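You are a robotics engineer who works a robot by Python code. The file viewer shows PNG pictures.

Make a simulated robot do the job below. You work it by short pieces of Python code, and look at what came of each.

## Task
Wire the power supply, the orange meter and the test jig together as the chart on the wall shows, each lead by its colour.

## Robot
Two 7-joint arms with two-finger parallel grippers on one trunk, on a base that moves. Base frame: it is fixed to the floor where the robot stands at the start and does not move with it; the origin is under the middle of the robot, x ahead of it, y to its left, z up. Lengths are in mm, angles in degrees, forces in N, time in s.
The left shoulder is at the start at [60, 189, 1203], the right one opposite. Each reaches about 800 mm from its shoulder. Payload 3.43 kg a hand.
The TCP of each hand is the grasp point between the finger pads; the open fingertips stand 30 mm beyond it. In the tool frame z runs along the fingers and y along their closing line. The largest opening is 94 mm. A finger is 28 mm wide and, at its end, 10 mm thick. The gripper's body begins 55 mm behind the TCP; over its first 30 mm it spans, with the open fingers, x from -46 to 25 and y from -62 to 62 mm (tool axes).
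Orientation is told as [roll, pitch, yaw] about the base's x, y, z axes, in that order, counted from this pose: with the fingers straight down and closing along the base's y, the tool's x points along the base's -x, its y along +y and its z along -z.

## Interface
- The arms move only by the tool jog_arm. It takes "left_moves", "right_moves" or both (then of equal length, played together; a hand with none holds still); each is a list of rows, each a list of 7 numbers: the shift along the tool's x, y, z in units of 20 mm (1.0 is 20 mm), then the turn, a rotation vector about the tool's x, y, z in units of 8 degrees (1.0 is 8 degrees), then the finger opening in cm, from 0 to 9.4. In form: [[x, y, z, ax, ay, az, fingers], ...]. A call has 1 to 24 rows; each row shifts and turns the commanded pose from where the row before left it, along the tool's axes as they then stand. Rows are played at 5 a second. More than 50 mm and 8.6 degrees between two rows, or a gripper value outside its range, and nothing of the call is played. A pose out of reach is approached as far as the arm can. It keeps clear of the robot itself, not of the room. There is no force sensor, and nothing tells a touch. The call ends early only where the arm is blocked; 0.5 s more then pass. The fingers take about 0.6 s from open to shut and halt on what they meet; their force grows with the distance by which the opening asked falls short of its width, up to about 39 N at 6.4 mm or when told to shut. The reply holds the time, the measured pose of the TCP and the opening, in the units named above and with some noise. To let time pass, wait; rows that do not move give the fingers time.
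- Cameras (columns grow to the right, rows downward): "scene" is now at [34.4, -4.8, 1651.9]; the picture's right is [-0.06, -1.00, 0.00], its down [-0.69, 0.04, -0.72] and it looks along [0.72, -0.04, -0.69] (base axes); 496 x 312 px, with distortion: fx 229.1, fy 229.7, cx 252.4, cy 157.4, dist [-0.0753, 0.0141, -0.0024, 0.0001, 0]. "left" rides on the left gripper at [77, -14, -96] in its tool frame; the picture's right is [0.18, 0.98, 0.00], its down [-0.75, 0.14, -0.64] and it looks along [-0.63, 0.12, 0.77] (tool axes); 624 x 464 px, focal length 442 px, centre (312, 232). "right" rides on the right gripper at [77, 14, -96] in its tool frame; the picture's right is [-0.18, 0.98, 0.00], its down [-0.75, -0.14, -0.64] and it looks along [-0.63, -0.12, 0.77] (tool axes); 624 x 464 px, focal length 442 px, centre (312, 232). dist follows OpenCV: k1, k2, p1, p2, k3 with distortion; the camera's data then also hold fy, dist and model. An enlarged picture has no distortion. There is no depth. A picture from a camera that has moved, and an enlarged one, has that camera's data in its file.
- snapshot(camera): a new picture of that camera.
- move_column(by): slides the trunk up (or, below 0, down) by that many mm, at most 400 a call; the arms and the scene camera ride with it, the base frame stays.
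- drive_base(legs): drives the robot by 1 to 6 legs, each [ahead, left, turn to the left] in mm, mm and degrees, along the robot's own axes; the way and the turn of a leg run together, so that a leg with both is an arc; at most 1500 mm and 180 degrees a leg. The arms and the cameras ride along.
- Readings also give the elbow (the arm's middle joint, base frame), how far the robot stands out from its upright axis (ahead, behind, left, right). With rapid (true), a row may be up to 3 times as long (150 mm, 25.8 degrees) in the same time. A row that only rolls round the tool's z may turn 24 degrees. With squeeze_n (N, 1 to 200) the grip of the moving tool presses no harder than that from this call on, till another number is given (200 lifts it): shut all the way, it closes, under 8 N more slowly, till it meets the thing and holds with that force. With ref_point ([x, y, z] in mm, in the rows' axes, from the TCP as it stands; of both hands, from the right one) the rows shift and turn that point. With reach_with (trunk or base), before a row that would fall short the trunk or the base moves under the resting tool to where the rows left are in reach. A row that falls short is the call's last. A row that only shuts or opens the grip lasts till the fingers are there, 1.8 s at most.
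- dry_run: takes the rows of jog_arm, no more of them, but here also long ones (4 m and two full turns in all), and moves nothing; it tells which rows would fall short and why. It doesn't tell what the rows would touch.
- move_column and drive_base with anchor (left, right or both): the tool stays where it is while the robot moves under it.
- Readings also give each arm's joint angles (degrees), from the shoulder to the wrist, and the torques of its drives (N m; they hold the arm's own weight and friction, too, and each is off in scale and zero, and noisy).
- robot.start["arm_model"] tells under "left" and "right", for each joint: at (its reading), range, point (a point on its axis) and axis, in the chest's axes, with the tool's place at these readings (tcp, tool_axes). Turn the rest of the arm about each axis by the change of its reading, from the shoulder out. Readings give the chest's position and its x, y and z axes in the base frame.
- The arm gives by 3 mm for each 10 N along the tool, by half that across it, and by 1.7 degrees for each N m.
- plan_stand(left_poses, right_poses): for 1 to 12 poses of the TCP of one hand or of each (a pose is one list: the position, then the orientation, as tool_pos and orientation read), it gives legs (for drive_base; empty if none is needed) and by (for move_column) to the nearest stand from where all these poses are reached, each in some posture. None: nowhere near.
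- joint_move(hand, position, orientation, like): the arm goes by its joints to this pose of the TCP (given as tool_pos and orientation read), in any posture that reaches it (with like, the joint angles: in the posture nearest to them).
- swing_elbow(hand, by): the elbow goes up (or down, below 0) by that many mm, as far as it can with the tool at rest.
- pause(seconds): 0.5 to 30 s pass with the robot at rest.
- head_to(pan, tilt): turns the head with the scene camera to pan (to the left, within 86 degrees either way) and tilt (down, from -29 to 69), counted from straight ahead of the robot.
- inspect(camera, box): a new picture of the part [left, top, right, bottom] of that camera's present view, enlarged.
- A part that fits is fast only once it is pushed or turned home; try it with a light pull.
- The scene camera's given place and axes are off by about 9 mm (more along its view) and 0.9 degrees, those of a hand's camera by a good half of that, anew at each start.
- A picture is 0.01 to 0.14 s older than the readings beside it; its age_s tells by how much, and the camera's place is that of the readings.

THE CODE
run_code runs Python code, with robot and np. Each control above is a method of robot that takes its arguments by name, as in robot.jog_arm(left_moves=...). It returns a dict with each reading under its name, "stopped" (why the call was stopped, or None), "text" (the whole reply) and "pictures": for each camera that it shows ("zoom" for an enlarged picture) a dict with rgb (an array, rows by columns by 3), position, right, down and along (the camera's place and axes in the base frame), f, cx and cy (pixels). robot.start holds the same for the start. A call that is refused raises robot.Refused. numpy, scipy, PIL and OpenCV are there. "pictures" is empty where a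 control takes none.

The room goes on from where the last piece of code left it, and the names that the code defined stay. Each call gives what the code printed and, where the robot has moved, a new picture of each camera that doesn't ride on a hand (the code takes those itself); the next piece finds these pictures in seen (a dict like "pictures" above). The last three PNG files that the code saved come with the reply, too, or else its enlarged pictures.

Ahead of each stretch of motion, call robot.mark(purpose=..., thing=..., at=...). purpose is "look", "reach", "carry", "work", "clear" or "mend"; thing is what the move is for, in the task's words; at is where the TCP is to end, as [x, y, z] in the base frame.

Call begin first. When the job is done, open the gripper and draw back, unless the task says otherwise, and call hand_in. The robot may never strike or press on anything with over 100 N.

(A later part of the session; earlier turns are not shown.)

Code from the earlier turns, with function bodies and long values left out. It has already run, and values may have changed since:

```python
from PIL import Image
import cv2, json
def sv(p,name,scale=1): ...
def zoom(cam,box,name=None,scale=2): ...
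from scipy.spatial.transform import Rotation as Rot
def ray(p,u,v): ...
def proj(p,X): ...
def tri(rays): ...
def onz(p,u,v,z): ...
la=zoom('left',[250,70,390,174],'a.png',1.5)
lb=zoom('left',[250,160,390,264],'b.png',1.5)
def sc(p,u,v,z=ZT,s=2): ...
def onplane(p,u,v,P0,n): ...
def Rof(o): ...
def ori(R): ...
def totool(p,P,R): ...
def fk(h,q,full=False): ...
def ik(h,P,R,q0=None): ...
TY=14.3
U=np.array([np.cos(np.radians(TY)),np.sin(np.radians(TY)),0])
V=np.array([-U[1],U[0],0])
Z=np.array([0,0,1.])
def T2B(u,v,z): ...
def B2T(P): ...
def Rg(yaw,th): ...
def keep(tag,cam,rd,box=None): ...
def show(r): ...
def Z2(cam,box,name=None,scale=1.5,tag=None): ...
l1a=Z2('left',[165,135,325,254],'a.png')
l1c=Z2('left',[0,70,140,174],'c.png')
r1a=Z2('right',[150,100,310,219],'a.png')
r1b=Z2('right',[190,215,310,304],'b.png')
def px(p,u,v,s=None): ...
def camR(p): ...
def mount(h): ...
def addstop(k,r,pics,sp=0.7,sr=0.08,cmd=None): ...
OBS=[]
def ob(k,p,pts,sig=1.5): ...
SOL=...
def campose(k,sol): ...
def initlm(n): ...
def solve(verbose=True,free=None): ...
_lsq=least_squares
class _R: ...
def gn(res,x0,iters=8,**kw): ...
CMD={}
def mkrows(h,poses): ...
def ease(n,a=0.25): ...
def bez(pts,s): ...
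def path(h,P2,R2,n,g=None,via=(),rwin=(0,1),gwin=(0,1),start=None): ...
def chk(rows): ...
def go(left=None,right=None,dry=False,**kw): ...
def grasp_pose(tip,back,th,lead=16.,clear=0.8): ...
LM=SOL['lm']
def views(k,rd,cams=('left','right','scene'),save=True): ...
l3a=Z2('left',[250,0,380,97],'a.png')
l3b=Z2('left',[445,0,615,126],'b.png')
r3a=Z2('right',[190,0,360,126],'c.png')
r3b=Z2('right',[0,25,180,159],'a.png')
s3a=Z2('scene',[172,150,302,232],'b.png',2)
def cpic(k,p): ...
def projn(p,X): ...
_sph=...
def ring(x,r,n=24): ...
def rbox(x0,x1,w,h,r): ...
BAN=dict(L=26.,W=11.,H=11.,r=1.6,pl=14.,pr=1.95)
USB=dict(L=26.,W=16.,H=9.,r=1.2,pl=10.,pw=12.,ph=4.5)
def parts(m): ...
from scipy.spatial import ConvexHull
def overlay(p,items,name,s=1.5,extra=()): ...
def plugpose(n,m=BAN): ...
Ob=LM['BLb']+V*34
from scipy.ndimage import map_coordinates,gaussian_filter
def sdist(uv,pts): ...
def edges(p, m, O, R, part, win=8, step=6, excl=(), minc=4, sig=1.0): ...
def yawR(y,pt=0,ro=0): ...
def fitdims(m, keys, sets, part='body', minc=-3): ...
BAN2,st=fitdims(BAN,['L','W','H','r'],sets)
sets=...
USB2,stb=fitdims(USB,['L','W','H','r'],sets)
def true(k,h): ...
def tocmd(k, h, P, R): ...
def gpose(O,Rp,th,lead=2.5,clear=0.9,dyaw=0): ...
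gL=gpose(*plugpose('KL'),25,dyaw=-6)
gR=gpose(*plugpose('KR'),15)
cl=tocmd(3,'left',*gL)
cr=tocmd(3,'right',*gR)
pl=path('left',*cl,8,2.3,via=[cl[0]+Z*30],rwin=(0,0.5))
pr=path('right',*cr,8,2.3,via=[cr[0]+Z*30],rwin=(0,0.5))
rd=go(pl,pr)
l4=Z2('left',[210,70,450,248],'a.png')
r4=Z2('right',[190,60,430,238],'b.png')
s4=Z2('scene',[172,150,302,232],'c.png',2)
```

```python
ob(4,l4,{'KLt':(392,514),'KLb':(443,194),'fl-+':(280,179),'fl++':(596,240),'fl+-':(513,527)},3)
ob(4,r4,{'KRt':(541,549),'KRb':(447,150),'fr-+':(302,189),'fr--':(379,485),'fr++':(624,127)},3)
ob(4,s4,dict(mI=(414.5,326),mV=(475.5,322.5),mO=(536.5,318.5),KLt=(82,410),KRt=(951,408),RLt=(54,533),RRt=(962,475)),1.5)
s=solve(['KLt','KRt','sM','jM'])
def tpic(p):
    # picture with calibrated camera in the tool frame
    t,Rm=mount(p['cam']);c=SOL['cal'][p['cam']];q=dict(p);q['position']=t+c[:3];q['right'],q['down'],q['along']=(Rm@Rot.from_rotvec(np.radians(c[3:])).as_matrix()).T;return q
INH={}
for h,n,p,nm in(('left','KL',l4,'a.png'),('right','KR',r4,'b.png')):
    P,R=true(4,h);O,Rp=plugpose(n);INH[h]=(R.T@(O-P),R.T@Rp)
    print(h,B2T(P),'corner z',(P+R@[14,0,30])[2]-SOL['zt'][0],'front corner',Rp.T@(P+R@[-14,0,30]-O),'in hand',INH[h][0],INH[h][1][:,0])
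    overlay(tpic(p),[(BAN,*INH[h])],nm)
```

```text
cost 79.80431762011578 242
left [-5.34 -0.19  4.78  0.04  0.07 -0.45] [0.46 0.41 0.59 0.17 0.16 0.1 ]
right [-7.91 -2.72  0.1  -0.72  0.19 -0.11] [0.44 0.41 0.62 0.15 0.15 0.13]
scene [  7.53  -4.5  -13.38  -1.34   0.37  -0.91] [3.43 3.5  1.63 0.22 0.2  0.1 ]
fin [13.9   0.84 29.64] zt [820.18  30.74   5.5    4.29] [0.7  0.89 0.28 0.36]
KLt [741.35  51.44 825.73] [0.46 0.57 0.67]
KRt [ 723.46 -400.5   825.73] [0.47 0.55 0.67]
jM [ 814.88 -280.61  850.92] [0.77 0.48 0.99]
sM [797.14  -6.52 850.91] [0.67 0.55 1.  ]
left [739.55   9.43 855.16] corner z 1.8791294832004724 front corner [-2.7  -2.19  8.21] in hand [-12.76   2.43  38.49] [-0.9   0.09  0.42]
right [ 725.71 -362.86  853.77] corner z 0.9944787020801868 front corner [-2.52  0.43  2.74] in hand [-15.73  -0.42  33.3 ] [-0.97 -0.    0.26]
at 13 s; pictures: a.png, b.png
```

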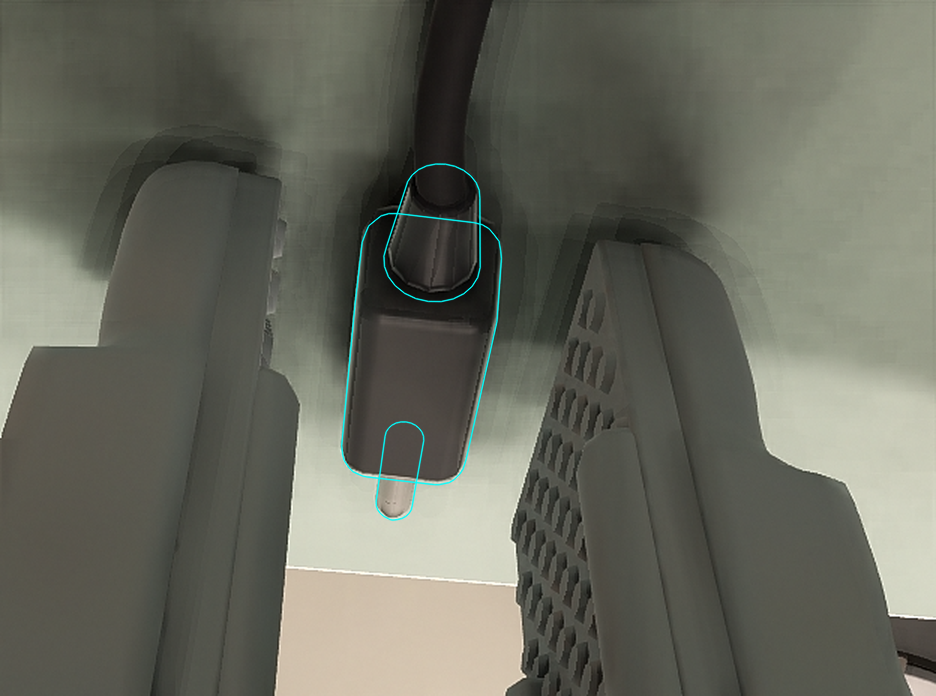

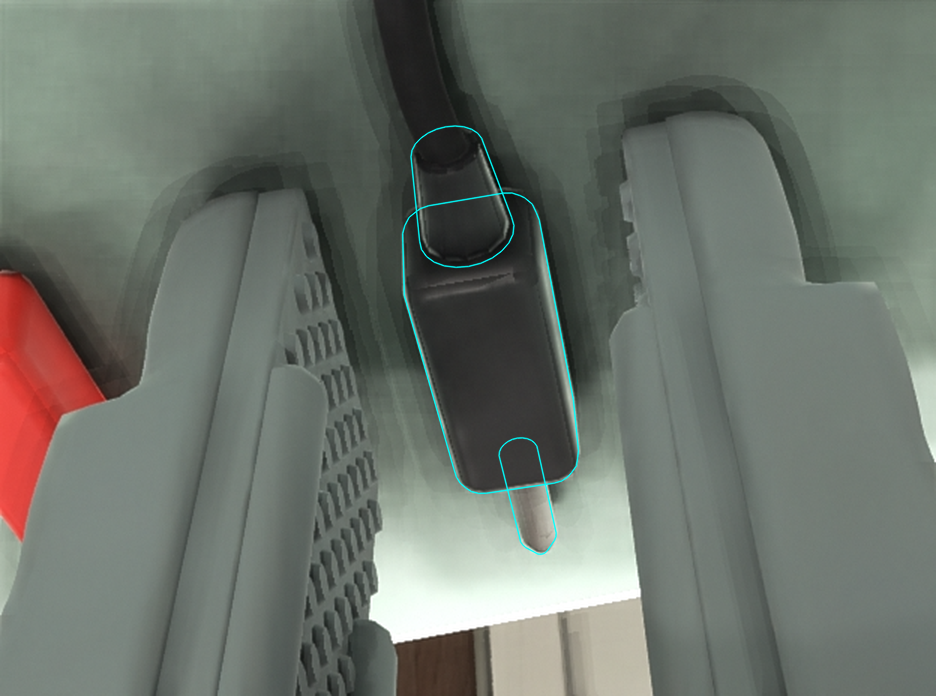

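```python
def hold(h,g,n=1,d=np.zeros(3)): return [(CMD[h]['P']+d,CMD[h]['R'],g)]*n
robot.mark(purpose='reach',thing='black lead',at=gL[0].round(1).tolist())
rd=go(hold('left',1.4,1,-Z*0.9)+hold('left',0,2,-Z*0.9),hold('right',1.4)+hold('right',0,2))
V5=views(5,rd,save=False)
BOXL=[210,70,450,248];BOXR=[190,60,430,238]
l5=Z2('left',BOXL,'a.png');r5=Z2('right',BOXR,'b.png');s5=Z2('scene',[172,150,302,232],'c.png',2)
```

```text
left [739.2    9.31 853.5 ] [0.2, -25.1, 96.6] 9.9 [-11.0, 53.0, 17.2, 74.6, -37.8, 43.8, 123.3]
right [ 725.73 -362.18  853.5 ] [0.1, -15.0, -78.2] 9.6 [-6.7, 48.3, 21.9, 73.8, -23.2, 40.6, 117.5]
t 13.5 stopped None chest [241.6, -117.4, 1124.4]
  meas-cmd left [-1.59 -0.11  1.51] [0.1  0.1  0.19]
  meas-cmd right [-1.31 -0.15  2.3 ] [ 0.14 -0.11  0.18]
at 14 s; pictures: scene, a.png, b.png, c.png
```

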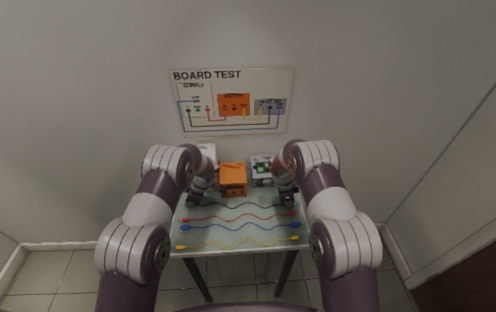

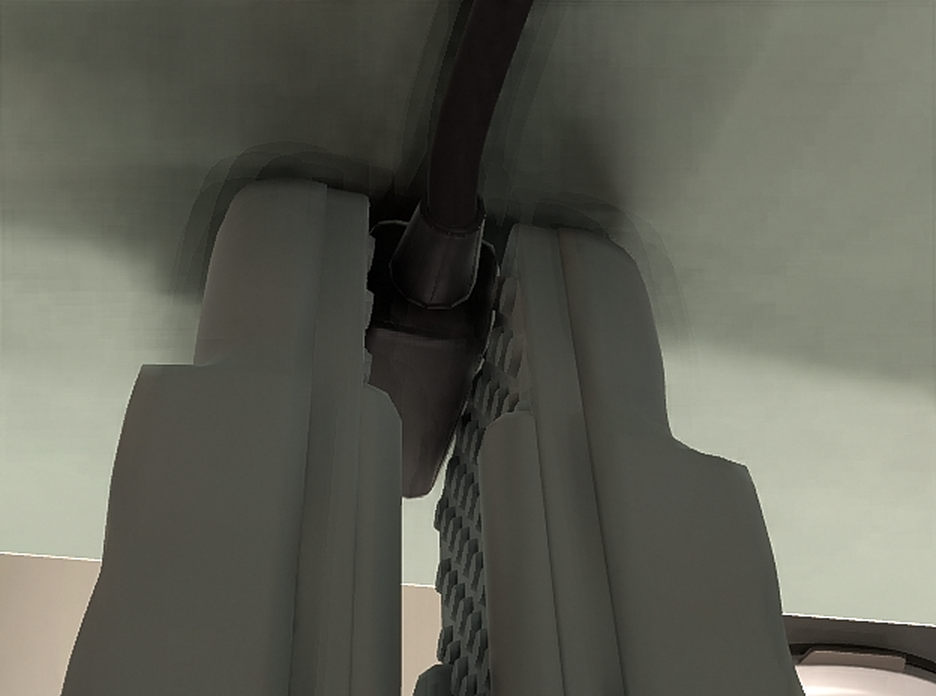

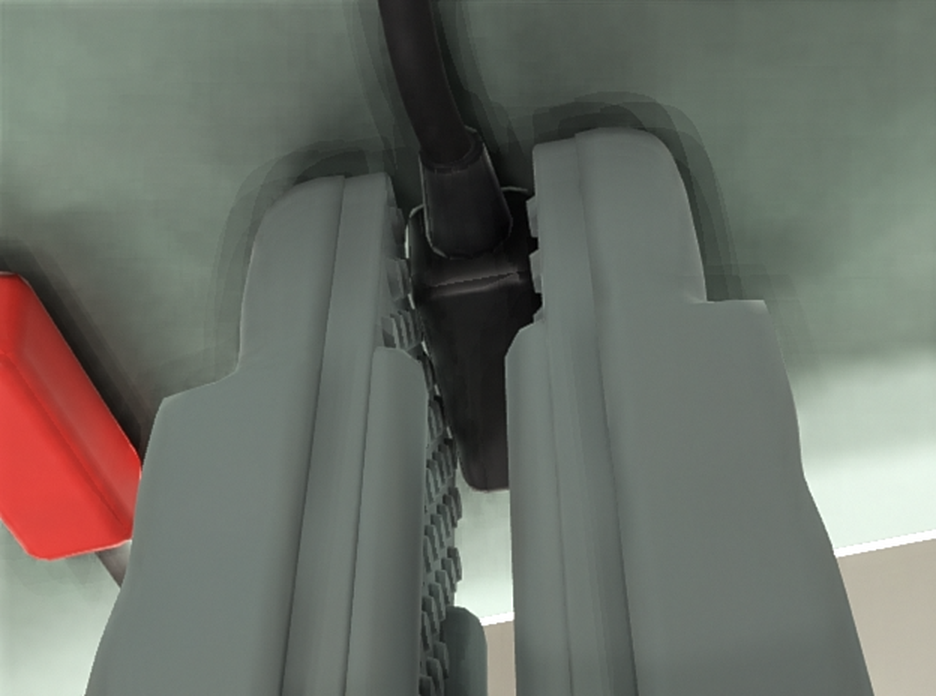

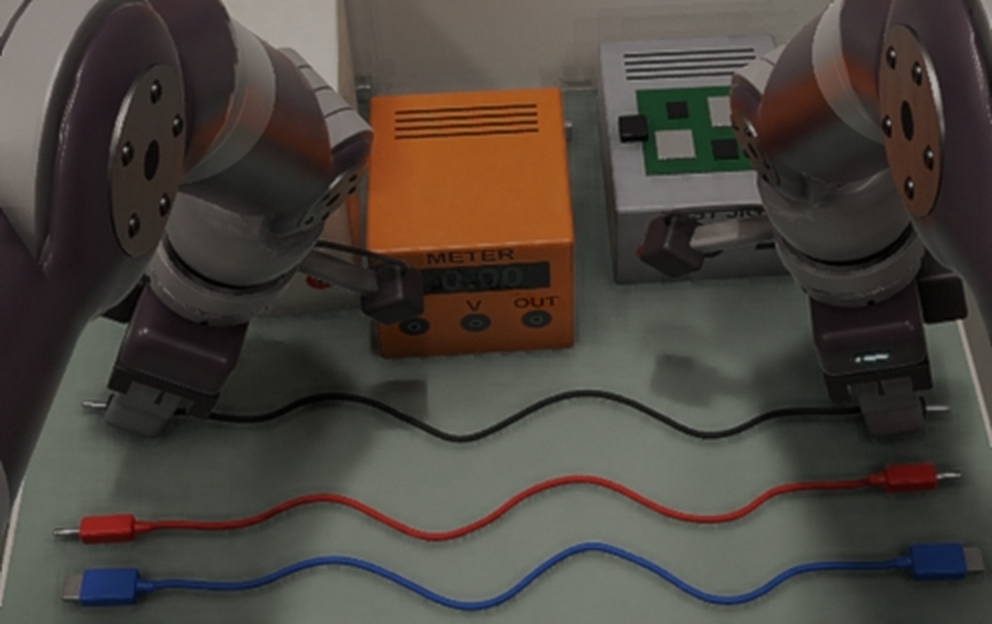

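```python
def inhand_fit(p,m,O0,R0,rel,front,sa=0.4,sh=1.5,spt=2.,sy=0.3,syaw=0.7,bias=None,tip=None):
    q=tpic(p);s_=p['s'];X=parts(m)['body']
    def pose(x): return O0+R0@x[:3],R0@yawR(x[3],x[4])
    def feat(x):
        O,R=pose(x);a=projn(q,O+R@[-m['L']-8,0,0])[0]*s_-rel
        b=sdist(projn(q,O+X@R.T)*s_,np.array([front],float));return np.r_[a,b]
    if bias is None: return feat(np.zeros(5))
    def res(x):
        O,R=pose(x);return np.r_[(feat(x)-bias)/1.5,x[0]/sa,x[2]/sh,x[4]/spt,(O+R@[-15,0,0])[1]/sy,np.degrees(R[1,0])/syaw]
    r=_lsq(res,np.zeros(5));print('  shift',r.x,'res',r.fun);return pose(r.x)
bL=inhand_fit(l4,BAN,*INH['left'],(443,194),(430,480));bR=inhand_fit(r4,BAN,*INH['right'],(447,150),(490,492));print(bL,bR)
INH['left']=inhand_fit(l5,BAN,*INH['left'],(453,213),(414,497),bias=bL,spt=0.3)
INH['right']=inhand_fit(r5,BAN,*INH['right'],(451,150),(490,490),bias=bR,spt=0.3)
BIAS=dict(left=bL,right=bR)
for h,p,nm in(('left',l5,'a.png'),('right',r5,'b.png')):
    print(h,INH[h][0],INH[h][1][:,0]);overlay(tpic(p),[(BAN,*INH[h])],nm)
def sockR(n):
    a,b={'s':('sM','sP'),'m':('mI','mO'),'j':('jP','jU')}[n[0]];t=LM[a]-LM[b];t[2]=0;t/=np.linalg.norm(t);return np.array([np.cross(t,Z),t,Z]).T
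def inspose(h,n,dist,m=BAN):
    # tool pose with the pin's tip dist before the face (dist=-pl: home)
    Rs=sockR(n);Oi,Ri=INH[h];d=Ri[:,0];th=np.degrees(np.arctan2(d[2],-d[0]));yw=np.degrees(np.arctan2(Rs[1,0],Rs[0,0]))
    R=Rg(yw,th);return LM[n]-Rs[:,0]*dist-R@(Oi+d*m['pl']),R
iL=inspose('left','sM',14);iR=inspose('right','jM',14)
print(B2T(iL[0]),ori(iL[1]),B2T(iR[0]),ori(iR[1]))
OFF={h:true(4,h)[0]-(CMD[h]['P']+(Z*0.9 if h=='left' else 0)) for h in CMD};print(OFF)
pl=path('left',iL[0]-OFF['left'],iL[1],14,via=[CMD['left']['P']+Z*35-U*8,iL[0]-U*14+Z*5],rwin=(0.06,1));pr=path('right',iR[0]-OFF['right'],iR[1],14,via=[CMD['right']['P']+Z*35,iR[0]-U*22+Z*5],rwin=(0.06,1))
r=go(pl,pr,dry=True)
```

```text
[-0.21 -0.45 -4.09] [ 0.04  0.5  -0.68]
  shift [-0.11 -2.26  1.73 -5.26  0.17] res [-0.06  0.5   0.7  -0.26  1.16  0.56  0.42  0.23]
  shift [ 0.15  0.4  -0.28  0.2  -0.13] res [ 0.05 -0.49 -0.52  0.38 -0.18 -0.44 -0.23  0.28]
left [-13.6    0.17  36.97] [-0.91  0.    0.42]
right [-15.81  -0.02  33.6 ] [-0.97  0.    0.26]
[741.38 -10.77 878.7 ] [ -0.   -24.95  18.45] [ 762.89 -281.87  879.25] [  0.   -15.08  15.66]
{'left': array([-1.21, -0.3 ,  2.28]), 'right': array([-1.08, -1.14,  2.57])}
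[(np.float64(6.799019826416158), np.float64(7.9071806867429055)), (np.float64(12.105749255622305), np.float64(9.524949644717289))]
every row is in reach
at 14 s; pictures: scene, a.png, b.png
```

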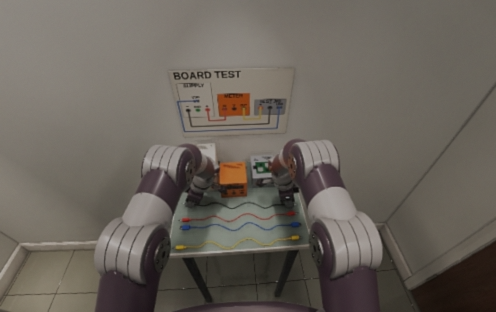

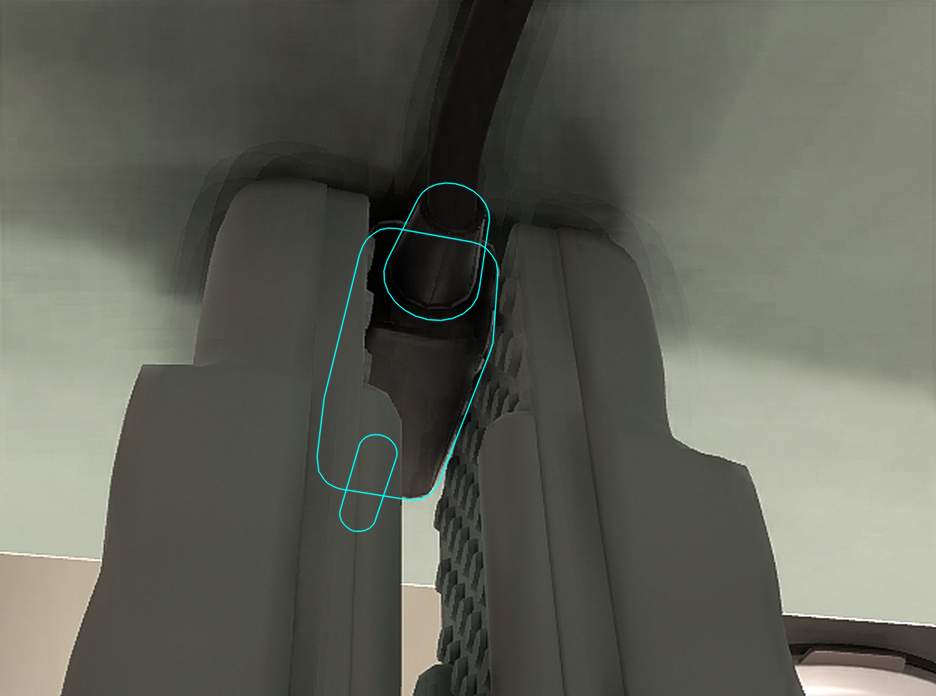

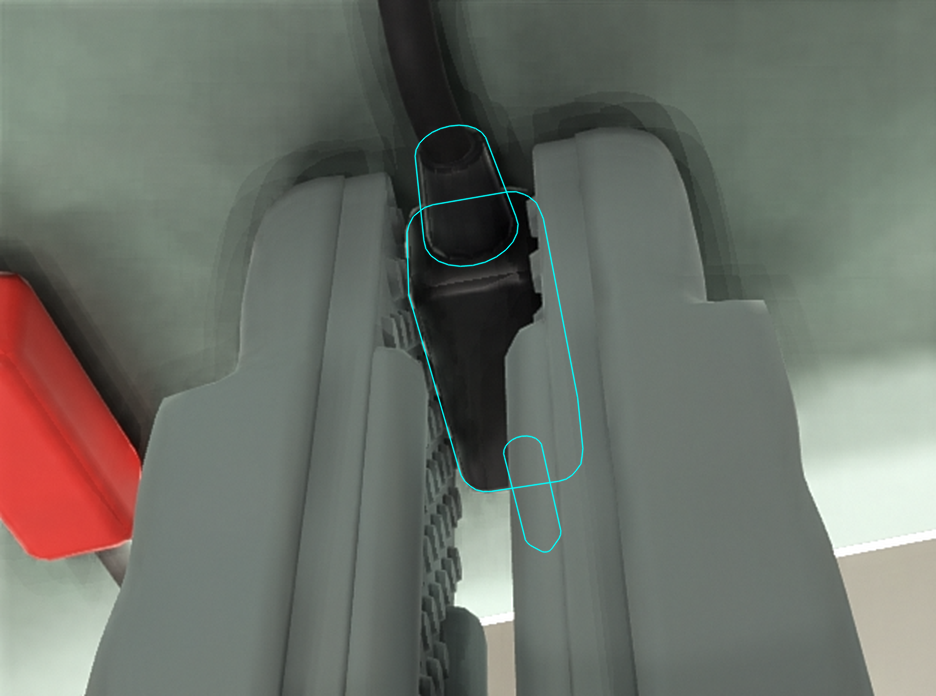

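```python
pl=path('left',iL[0]-OFF['left'],iL[1],16,via=[CMD['left']['P']+Z*35-U*8,iL[0]-U*14+Z*5],rwin=(0.06,1));pr=path('right',iR[0]-OFF['right'],iR[1],16,via=[CMD['right']['P']+Z*35,iR[0]-U*22+Z*5],rwin=(0.06,1))
robot.mark(purpose='carry',thing='black lead',at=iL[0].round(1).tolist())
rd=go(pl,pr)
V6=views(6,rd)
s6=Z2('scene',[172,150,302,232],'s.png',2)
```

```text
left [741.87 -11.39 878.6 ] [-0.2, -24.8, 18.6] 9.9 [-4.4, 33.4, 30.7, 90.7, -82.4, 3.5, 90.5]
right [ 761.98 -279.88  877.4 ] [-0.2, -15.0, 15.7] 9.6 [-10.5, 45.4, 16.7, 82.8, -7.3, 20.3, 15.5]
t 17.2 stopped None chest [241.2, -117.2, 1124.4]
  meas-cmd left [-0.76 -0.61  2.18] [-0.22  0.08  0.06]
  meas-cmd right [-2.24  1.15  0.72] [-0.21  0.02 -0.01]
at 17 s; pictures: scene, l.png, r.png, s.png
```

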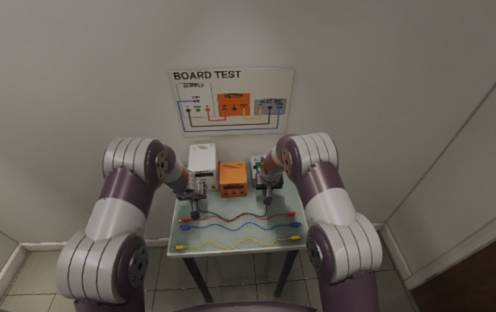

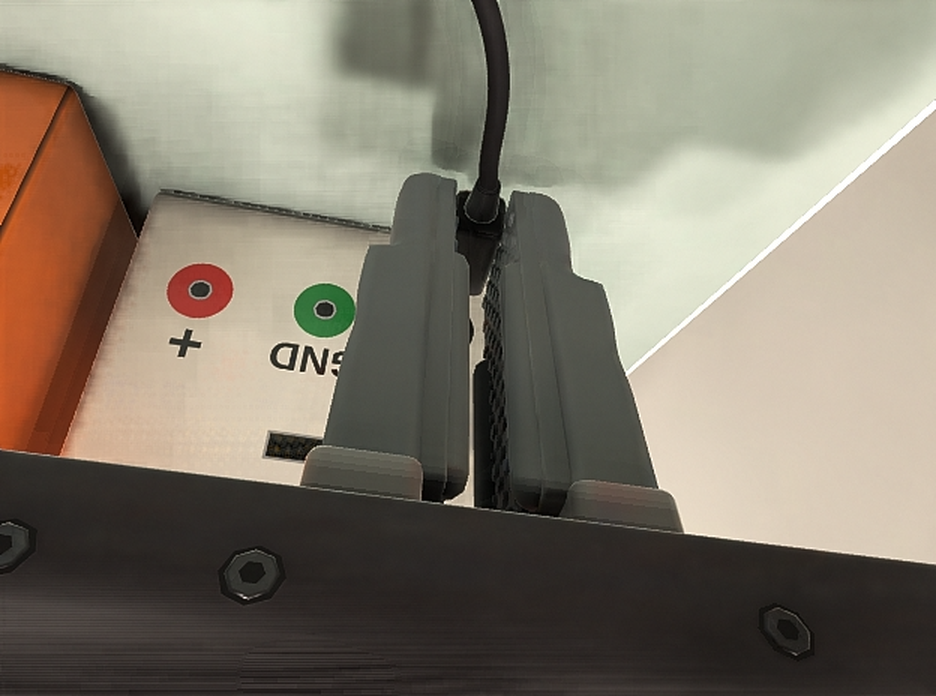

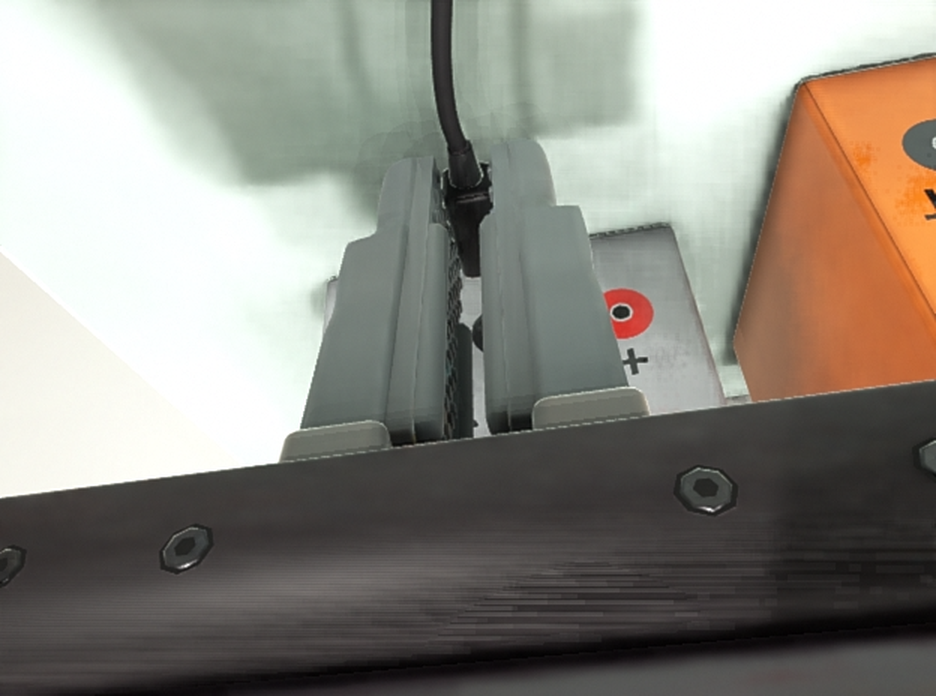

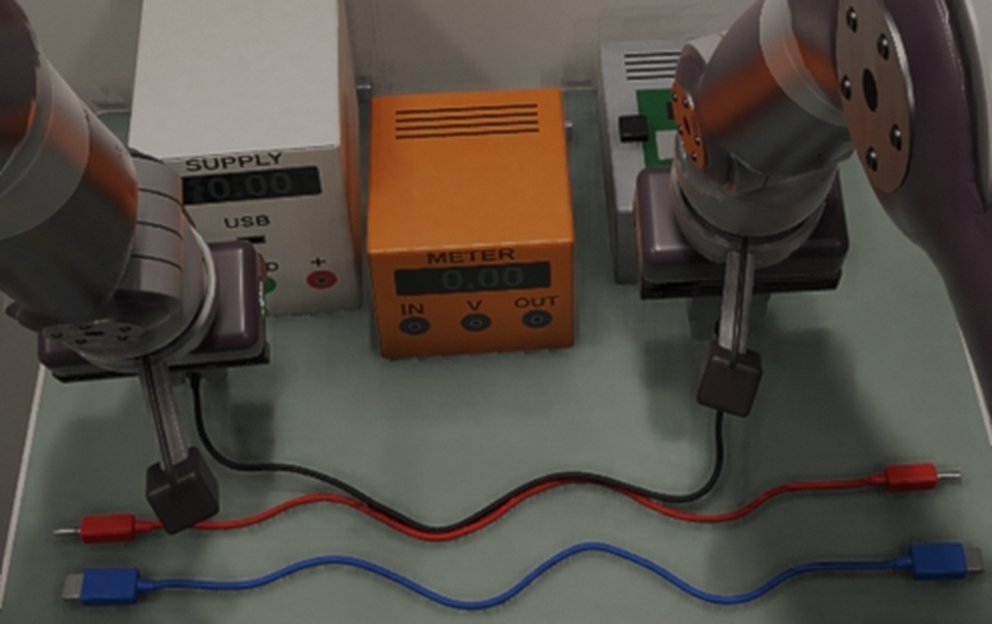

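```python
l6a=Z2('left',[90,150,330,328],'a.png');r6a=Z2('right',[290,130,460,256],'b.png');r6b=Z2('right',[504,40,624,129],'c.png')
```

```text
at 17 s; pictures: a.png, b.png, c.png
```

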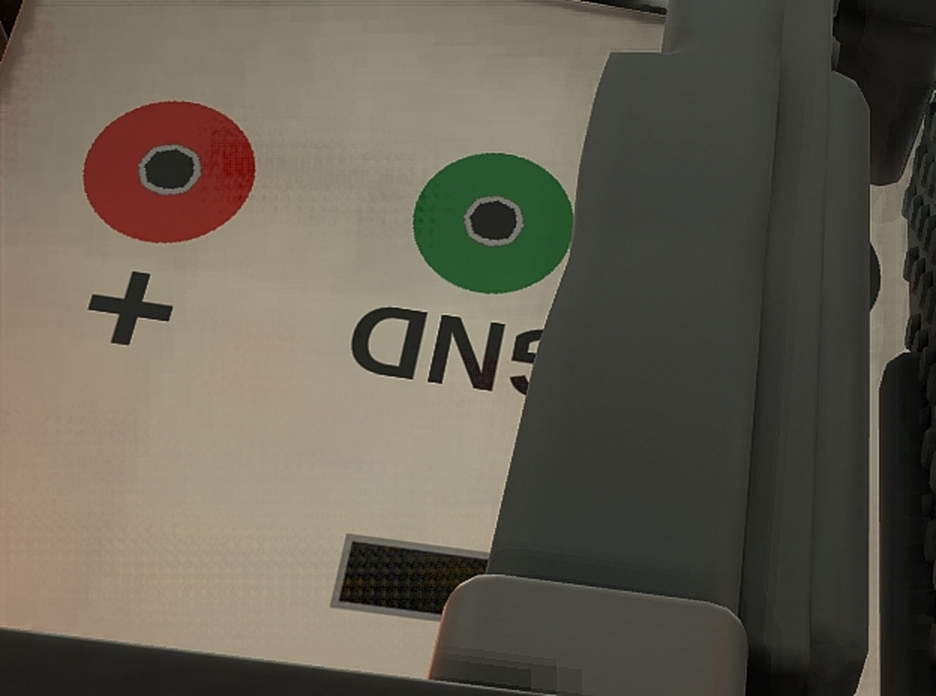

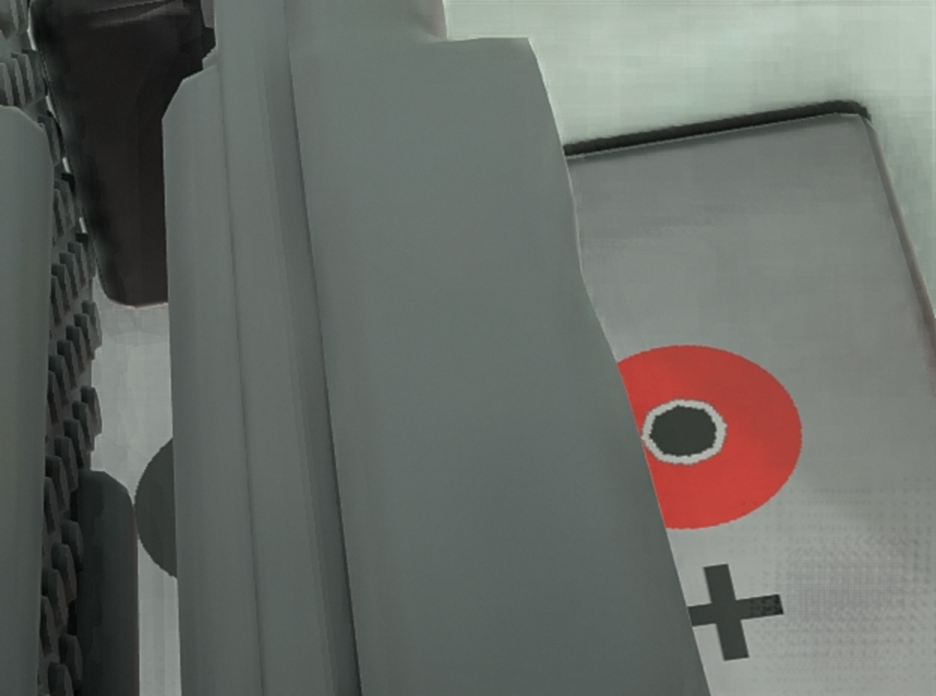

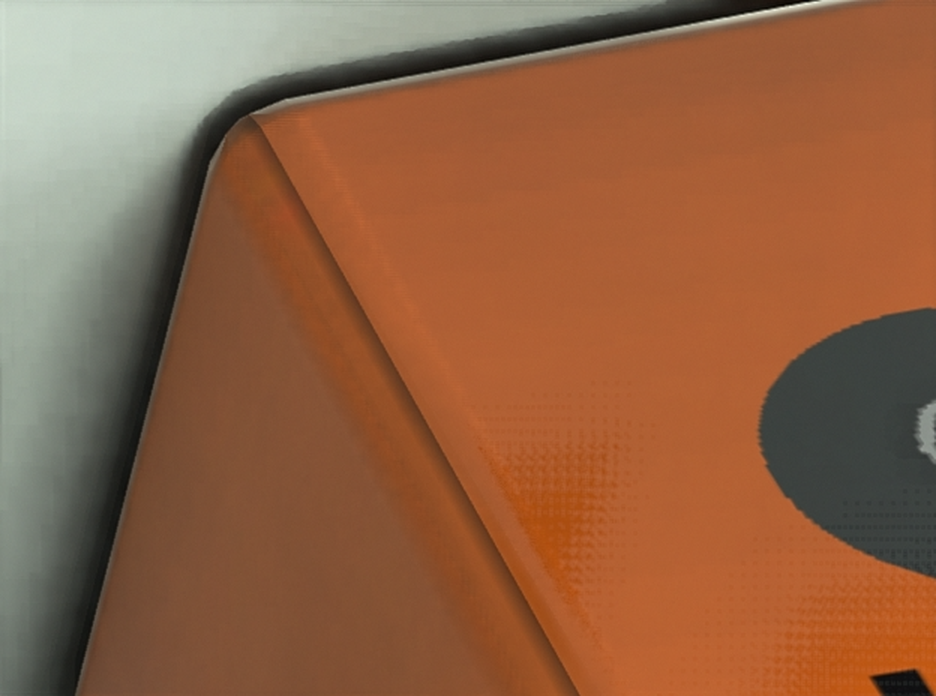

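```python
l6=Z2('left',BOXL,'a.png');r6=Z2('right',BOXR,'b.png')
```

```text
at 17 s; pictures: a.png, b.png
```

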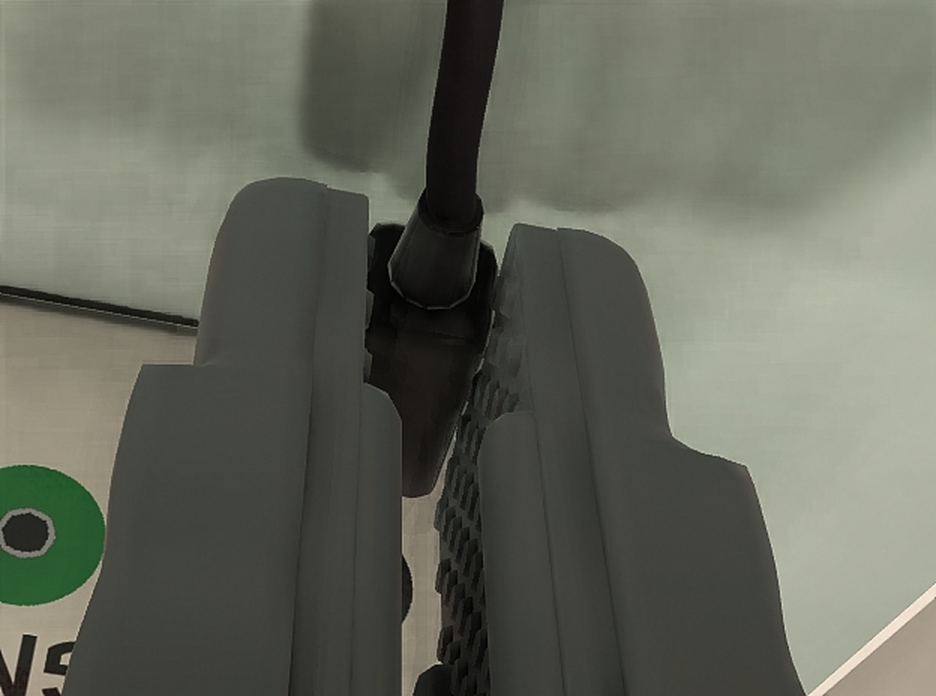

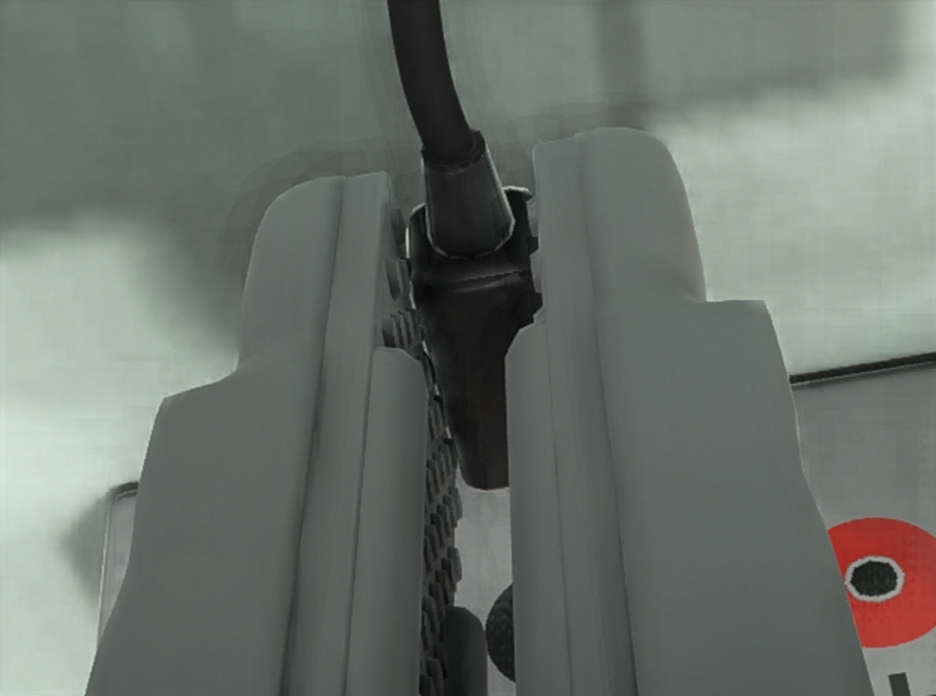

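```python
RR_=8.0
def circ(n,r,a=None,L=None):
    L=L or LM;Rs=sockR(n);a=np.radians(np.arange(0,360,6)) if a is None else a
    return L[n]+r*(np.cos(a)[:,None]*Rs[:,1]+np.sin(a)[:,None]*Z)
def ringedges(k,p,n,xr=(0,1e4),yr=(0,1e4),win=10,r=None):
    q=cpic(k,p);img=gaussian_filter(p['rgb'].astype(float),(0.8,0.8,0));r=r or RR_;s_=p['s']
    uv=projn(q,circ(n,r,np.radians(np.arange(0,360,3))));tg=np.roll(uv,-1,0)-np.roll(uv,1,0);nn=np.c_[tg[:,1],-tg[:,0]];nn/=np.linalg.norm(nn,axis=1)[:,None]
    nn*=np.sign(((uv-uv.mean(0))*nn).sum(1))[:,None];out=[];t=np.arange(-win,win+.01,0.25)
    for a,m in zip(uv,nn):
        xy=a+t[:,None]*m-0.5
        ok=(xy[:,0]>max(1,xr[0]/s_))&(xy[:,0]<min(img.shape[1]-2,xr[1]/s_))&(xy[:,1]>max(1,yr[0]/s_))&(xy[:,1]<min(img.shape[0]-2,yr[1]/s_))
        if ok.sum()<16: continue
        xy=xy[ok];tt=t[ok];c=np.array([map_coordinates(img[...,j],[xy[:,1],xy[:,0]],order=1) for j in range(3)]).T
        g=np.gradient(c,axis=0)*4
        g=np.linalg.norm(g,axis=1)*(g.sum(1)>0 if n[0]!='m' else g[:,0]>0);g=gaussian_filter(g,1.5);i=g.argmax()
        if g[i]>10 and 4<i<len(tt)-5: out.append(a+tt[i]*m)
    return np.array(out).reshape(-1,2)
def onface(q,n,E):
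    Rs=sockR(n);d=q['along']+((E[:,0]-q['cx'])/q['f'])[:,None]*q['right']+((E[:,1]-q['cy'])/q['f'])[:,None]*q['down']
    X=q['position']+d*(((LM[n]-q['position'])@Rs[:,0])/(d@Rs[:,0]))[:,None];return ((X-LM[n])@Rs)[:,1:]
def ringfit(k,p,n,freer=False,add=True,**kw):
    q=cpic(k,p);E=ringedges(k,p,n,**kw);Y=onface(q,n,E)
    r=_lsq(lambda x:np.linalg.norm(Y-x[:2],axis=1)-(x[2] if freer else RR_),[0,0,RR_] if freer else [0,0],loss='cauchy',f_scale=0.08)
    inl=np.abs(r.fun)<0.15;nrm=(Y-r.x[:2])[inl];nrm/=np.linalg.norm(nrm,axis=1)[:,None]
    sd=np.sqrt(np.diag(np.linalg.inv(nrm.T@nrm))*0.15**2+0.05**2+(nrm.mean(0)*0.1)**2)
    Rs=sockR(n);c=projn(q,LM[n]+r.x[0]*Rs[:,1]+r.x[1]*Z)[0];dist=(LM[n]-q['position'])@q['along']
    print(n,'n',inl.sum(),'/',len(E),'off',r.x,'sd',sd,'px',c*p['s'])
    if add:
        OBS[:]=[o for o in OBS if not(o['k']==(k,p['cam']) and o['n']==n)]
        OBS.append(dict(k=(k,p['cam']),n=n,xy=np.array([(c[0]-p['cx'])/p['f'],(c[1]-p['cy'])/p['f']]),sig=np.maximum(sd/dist,0.0004)))
    return E
ob(6,l6a,dict(sP=(169.5,169.5),sG=(494,221)),1);ob(6,r6a,dict(jP=(685,431.5)),1.5)
s=solve(['sM','sP','jM','jP'])
ringfit(6,l6a,'sP',True,False);ringfit(6,l6a,'sG',True,False,xr=(0,560));ringfit(6,r6a,'jP',True,False,xr=(672,1000));ringfit(1,l1a,'sM',True,False);ringfit(1,l1c,'mV',True,False)
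```

```text
cost 90.13032895809972 248
left [-5.54 -0.25  4.83  0.1   0.1  -0.42] [0.43 0.39 0.58 0.17 0.15 0.1 ]
right [-7.98 -2.76  0.06 -0.69  0.18 -0.07] [0.43 0.41 0.61 0.15 0.15 0.13]
scene [  7.92  -5.88 -12.64  -1.45   0.35  -0.9 ] [3.42 3.46 1.57 0.21 0.2  0.1 ]
fin [13.88  0.83 29.64] zt [819.97  30.42   5.5    4.32] [0.66 0.75 0.28 0.36]
jM [ 814.64 -280.47  850.39] [0.67 0.42 0.73]
jP [ 813.75 -248.45  850.37] [0.71 0.42 0.74]
sM [797.14  -6.46 850.39] [0.59 0.46 0.74]
sP [801.76 -70.32 850.4 ] [0.57 0.43 0.73]
sP n 120 / 120 off [0.11 0.14 8.02] sd [0.05 0.05] px [170.19 170.81]
sG n 96 / 96 off [0.04 0.11 8.01] sd [0.06 0.05] px [494.37 222.07]
jP n 64 / 64 off [-0.13  0.23  8.06] sd [0.08 0.06] px [683.62 434.79]
sM n 119 / 120 off [0.09 0.47 8.06] sd [0.05 0.05] px [716.65 296.4 ]
mV n 117 / 120 off [0.33 0.54 8.01] sd [0.05 0.05] px [413.54 288.46]
at 17 s; pictures: none, as the robot has not moved
```

```python
for n in('sM','sG','sP'): ringfit(1,l1a,n)
ringfit(1,l1c,'mV');ringfit(1,l1c,'mO')
ringfit(6,l6a,'sP');ringfit(6,l6a,'sG',xr=(0,560));ringfit(6,r6a,'jP',xr=(672,1000));ringfit(6,r6b,'mO',win=20)
l6b=Z2('left',[280,170,360,250]);r6c=Z2('right',[290,190,360,250])
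s=solve(False)
def faceitems(ns): return [circ(n,8) for n in ns]+[circ(n,2.3) for n in ns]
def report(k,h,n,m=BAN):
    P,R=true(k,h);Oi,Ri=INH[h];Rs=sockR(n);tip=P+R@(Oi+Ri[:,0]*m['pl']);e=Rs.T@(tip-LM[n]);d=Rs.T@R@Ri
    print(h,n,'tip (along,left,up)',e,'yaw,pitch,roll',np.degrees([d[1,0],d[2,0],d[2,1]]));return e
def worldplug(k,h,m=BAN):
    P,R=true(k,h);return (m,P+R@INH[h][0],R@INH[h][1])
overlay(cpic(6,l6b),[worldplug(6,'left')],'a.png',extra=faceitems(['sM']));overlay(cpic(6,r6c),[worldplug(6,'right')],'b.png',extra=faceitems(['jM']))
report(6,'left','sM');report(6,'right','jM')
```

```text
sM n 116 / 120 off [0.09 0.47] sd [0.05 0.05] px [716.65 296.38]
sG n 120 / 120 off [0.14 0.47] sd [0.05 0.05] px [448.4  269.71]
sP n 119 / 120 off [0.12 0.49] sd [0.05 0.05] px [175.64 242.58]
mV n 115 / 120 off [0.33 0.54] sd [0.05 0.05] px [413.56 288.46]
mO n 77 / 78 off [0.5  0.72] sd [0.07 0.06] px [ 51.5  236.56]
sP n 120 / 120 off [0.11 0.14] sd [0.05 0.05] px [170.19 170.81]
sG n 96 / 96 off [0.03 0.11] sd [0.06 0.05] px [494.33 222.06]
jP n 64 / 64 off [-0.06  0.24] sd [0.08 0.06] px [684.65 434.77]
mO n 40 / 40 off [-1.1   0.37] sd [0.09 0.07] px [998.62 444.15]
left sM tip (along,left,up) [-13.84  -0.21   0.58] yaw,pitch,roll [ 0.25 -0.1  -0.26]
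right jM tip (along,left,up) [-14.2    0.5    0.58] yaw,pitch,roll [ 0.06 -0.09  0.08]
at 17 s; pictures: a.png, b.png
```

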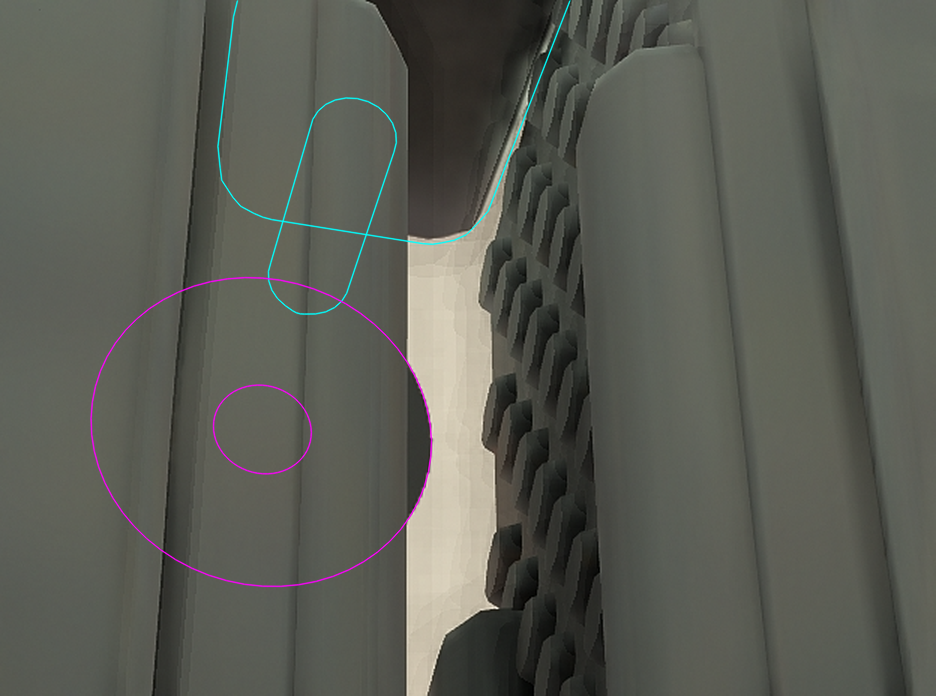

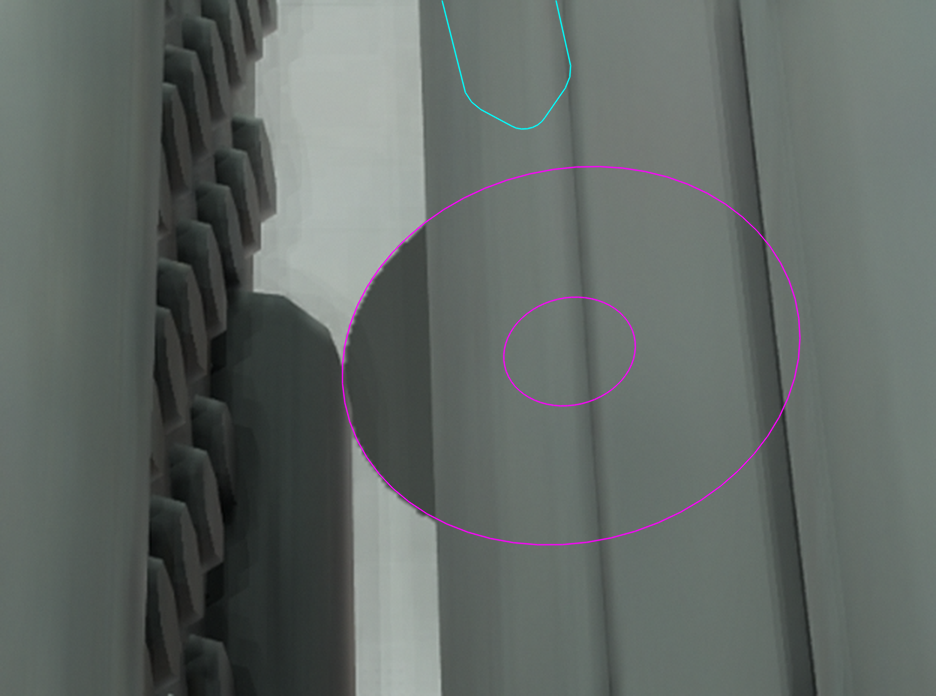

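```python
INH['left']=inhand_fit(l6,BAN,*INH['left'],(452,212),(414,496.5),bias=bL,spt=0.3,sa=0.3,sh=0.5)
INH['right']=inhand_fit(r6,BAN,*INH['right'],(451,149),(490,489.5),bias=bR,spt=0.3,sa=0.3,sh=0.5)
def advance(k,h,n,to,nrow,m=BAN,lat=(0,0),fixrot=True):
    # straight along the socket's axis till the tip is at 'to' (+ = inside); side errors go in the first half
    e=report(k,h,n,m);Rs=sockR(n);P0,R0,g=CMD[h]['P'],CMD[h]['R'],CMD[h]['g'];out=[]
    for s_ in ease(nrow,0.3):
        c=min(1,s_*2);out.append((P0+Rs@np.array([(to-e[0])*s_,(lat[0]-e[1])*c,(lat[1]-e[2])*c]),R0,g))
    return out
robot.mark(purpose='carry',thing='black lead',at=inspose('left','sM',1)[0].round(1).tolist())
rd=go(advance(6,'left','sM',-1,5),advance(6,'right','jM',-1,5))
V7=views(7,rd,save=False)
l7a=Z2('left',[90,130,330,308]);r7a=Z2('right',[290,130,460,256]);r7b=Z2('right',[504,20,624,109])
sv(l7a,'a.png',1.5);sv(r7a,'b.png',1.5);sv(V7['right'],'c.png',1.5)
```

```text
shift [-0.05 -0.09  0.04 -0.04  0.1 ] res [-0.01  0.31  0.38 -0.16  0.09  0.34  0.14  0.18]
  shift [ 0.01 -0.02 -0.04 -0.01 -0.04] res [ 0.1  -0.17 -0.2   0.04 -0.08 -0.15 -0.29  0.27]
left sM tip (along,left,up) [-13.88  -0.31   0.65] yaw,pitch,roll [ 0.21  0.   -0.26]
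right jM tip (along,left,up) [-14.19   0.48   0.53] yaw,pitch,roll [ 0.05 -0.13  0.08]
left [754.03  -9.03 877.1 ] [-0.2, -24.8, 18.6] 9.9 [-4.1, 39.8, 20.7, 94.1, -79.7, 3.5, 87.5]
right [ 775.15 -280.45  877.5 ] [-0.2, -15.0, 15.5] 9.6 [-10.2, 47.7, 15.5, 79.8, -6.5, 22.2, 14.5]
t 18.4 stopped None chest [241.4, -117.2, 1124.4]
  meas-cmd left [-1.42  0.51  1.33] [-0.22  0.08  0.06]
  meas-cmd right [-2.28  0.72  1.36] [-0.21  0.02 -0.21]
at 18 s; pictures: scene, a.png, b.png, c.png
```

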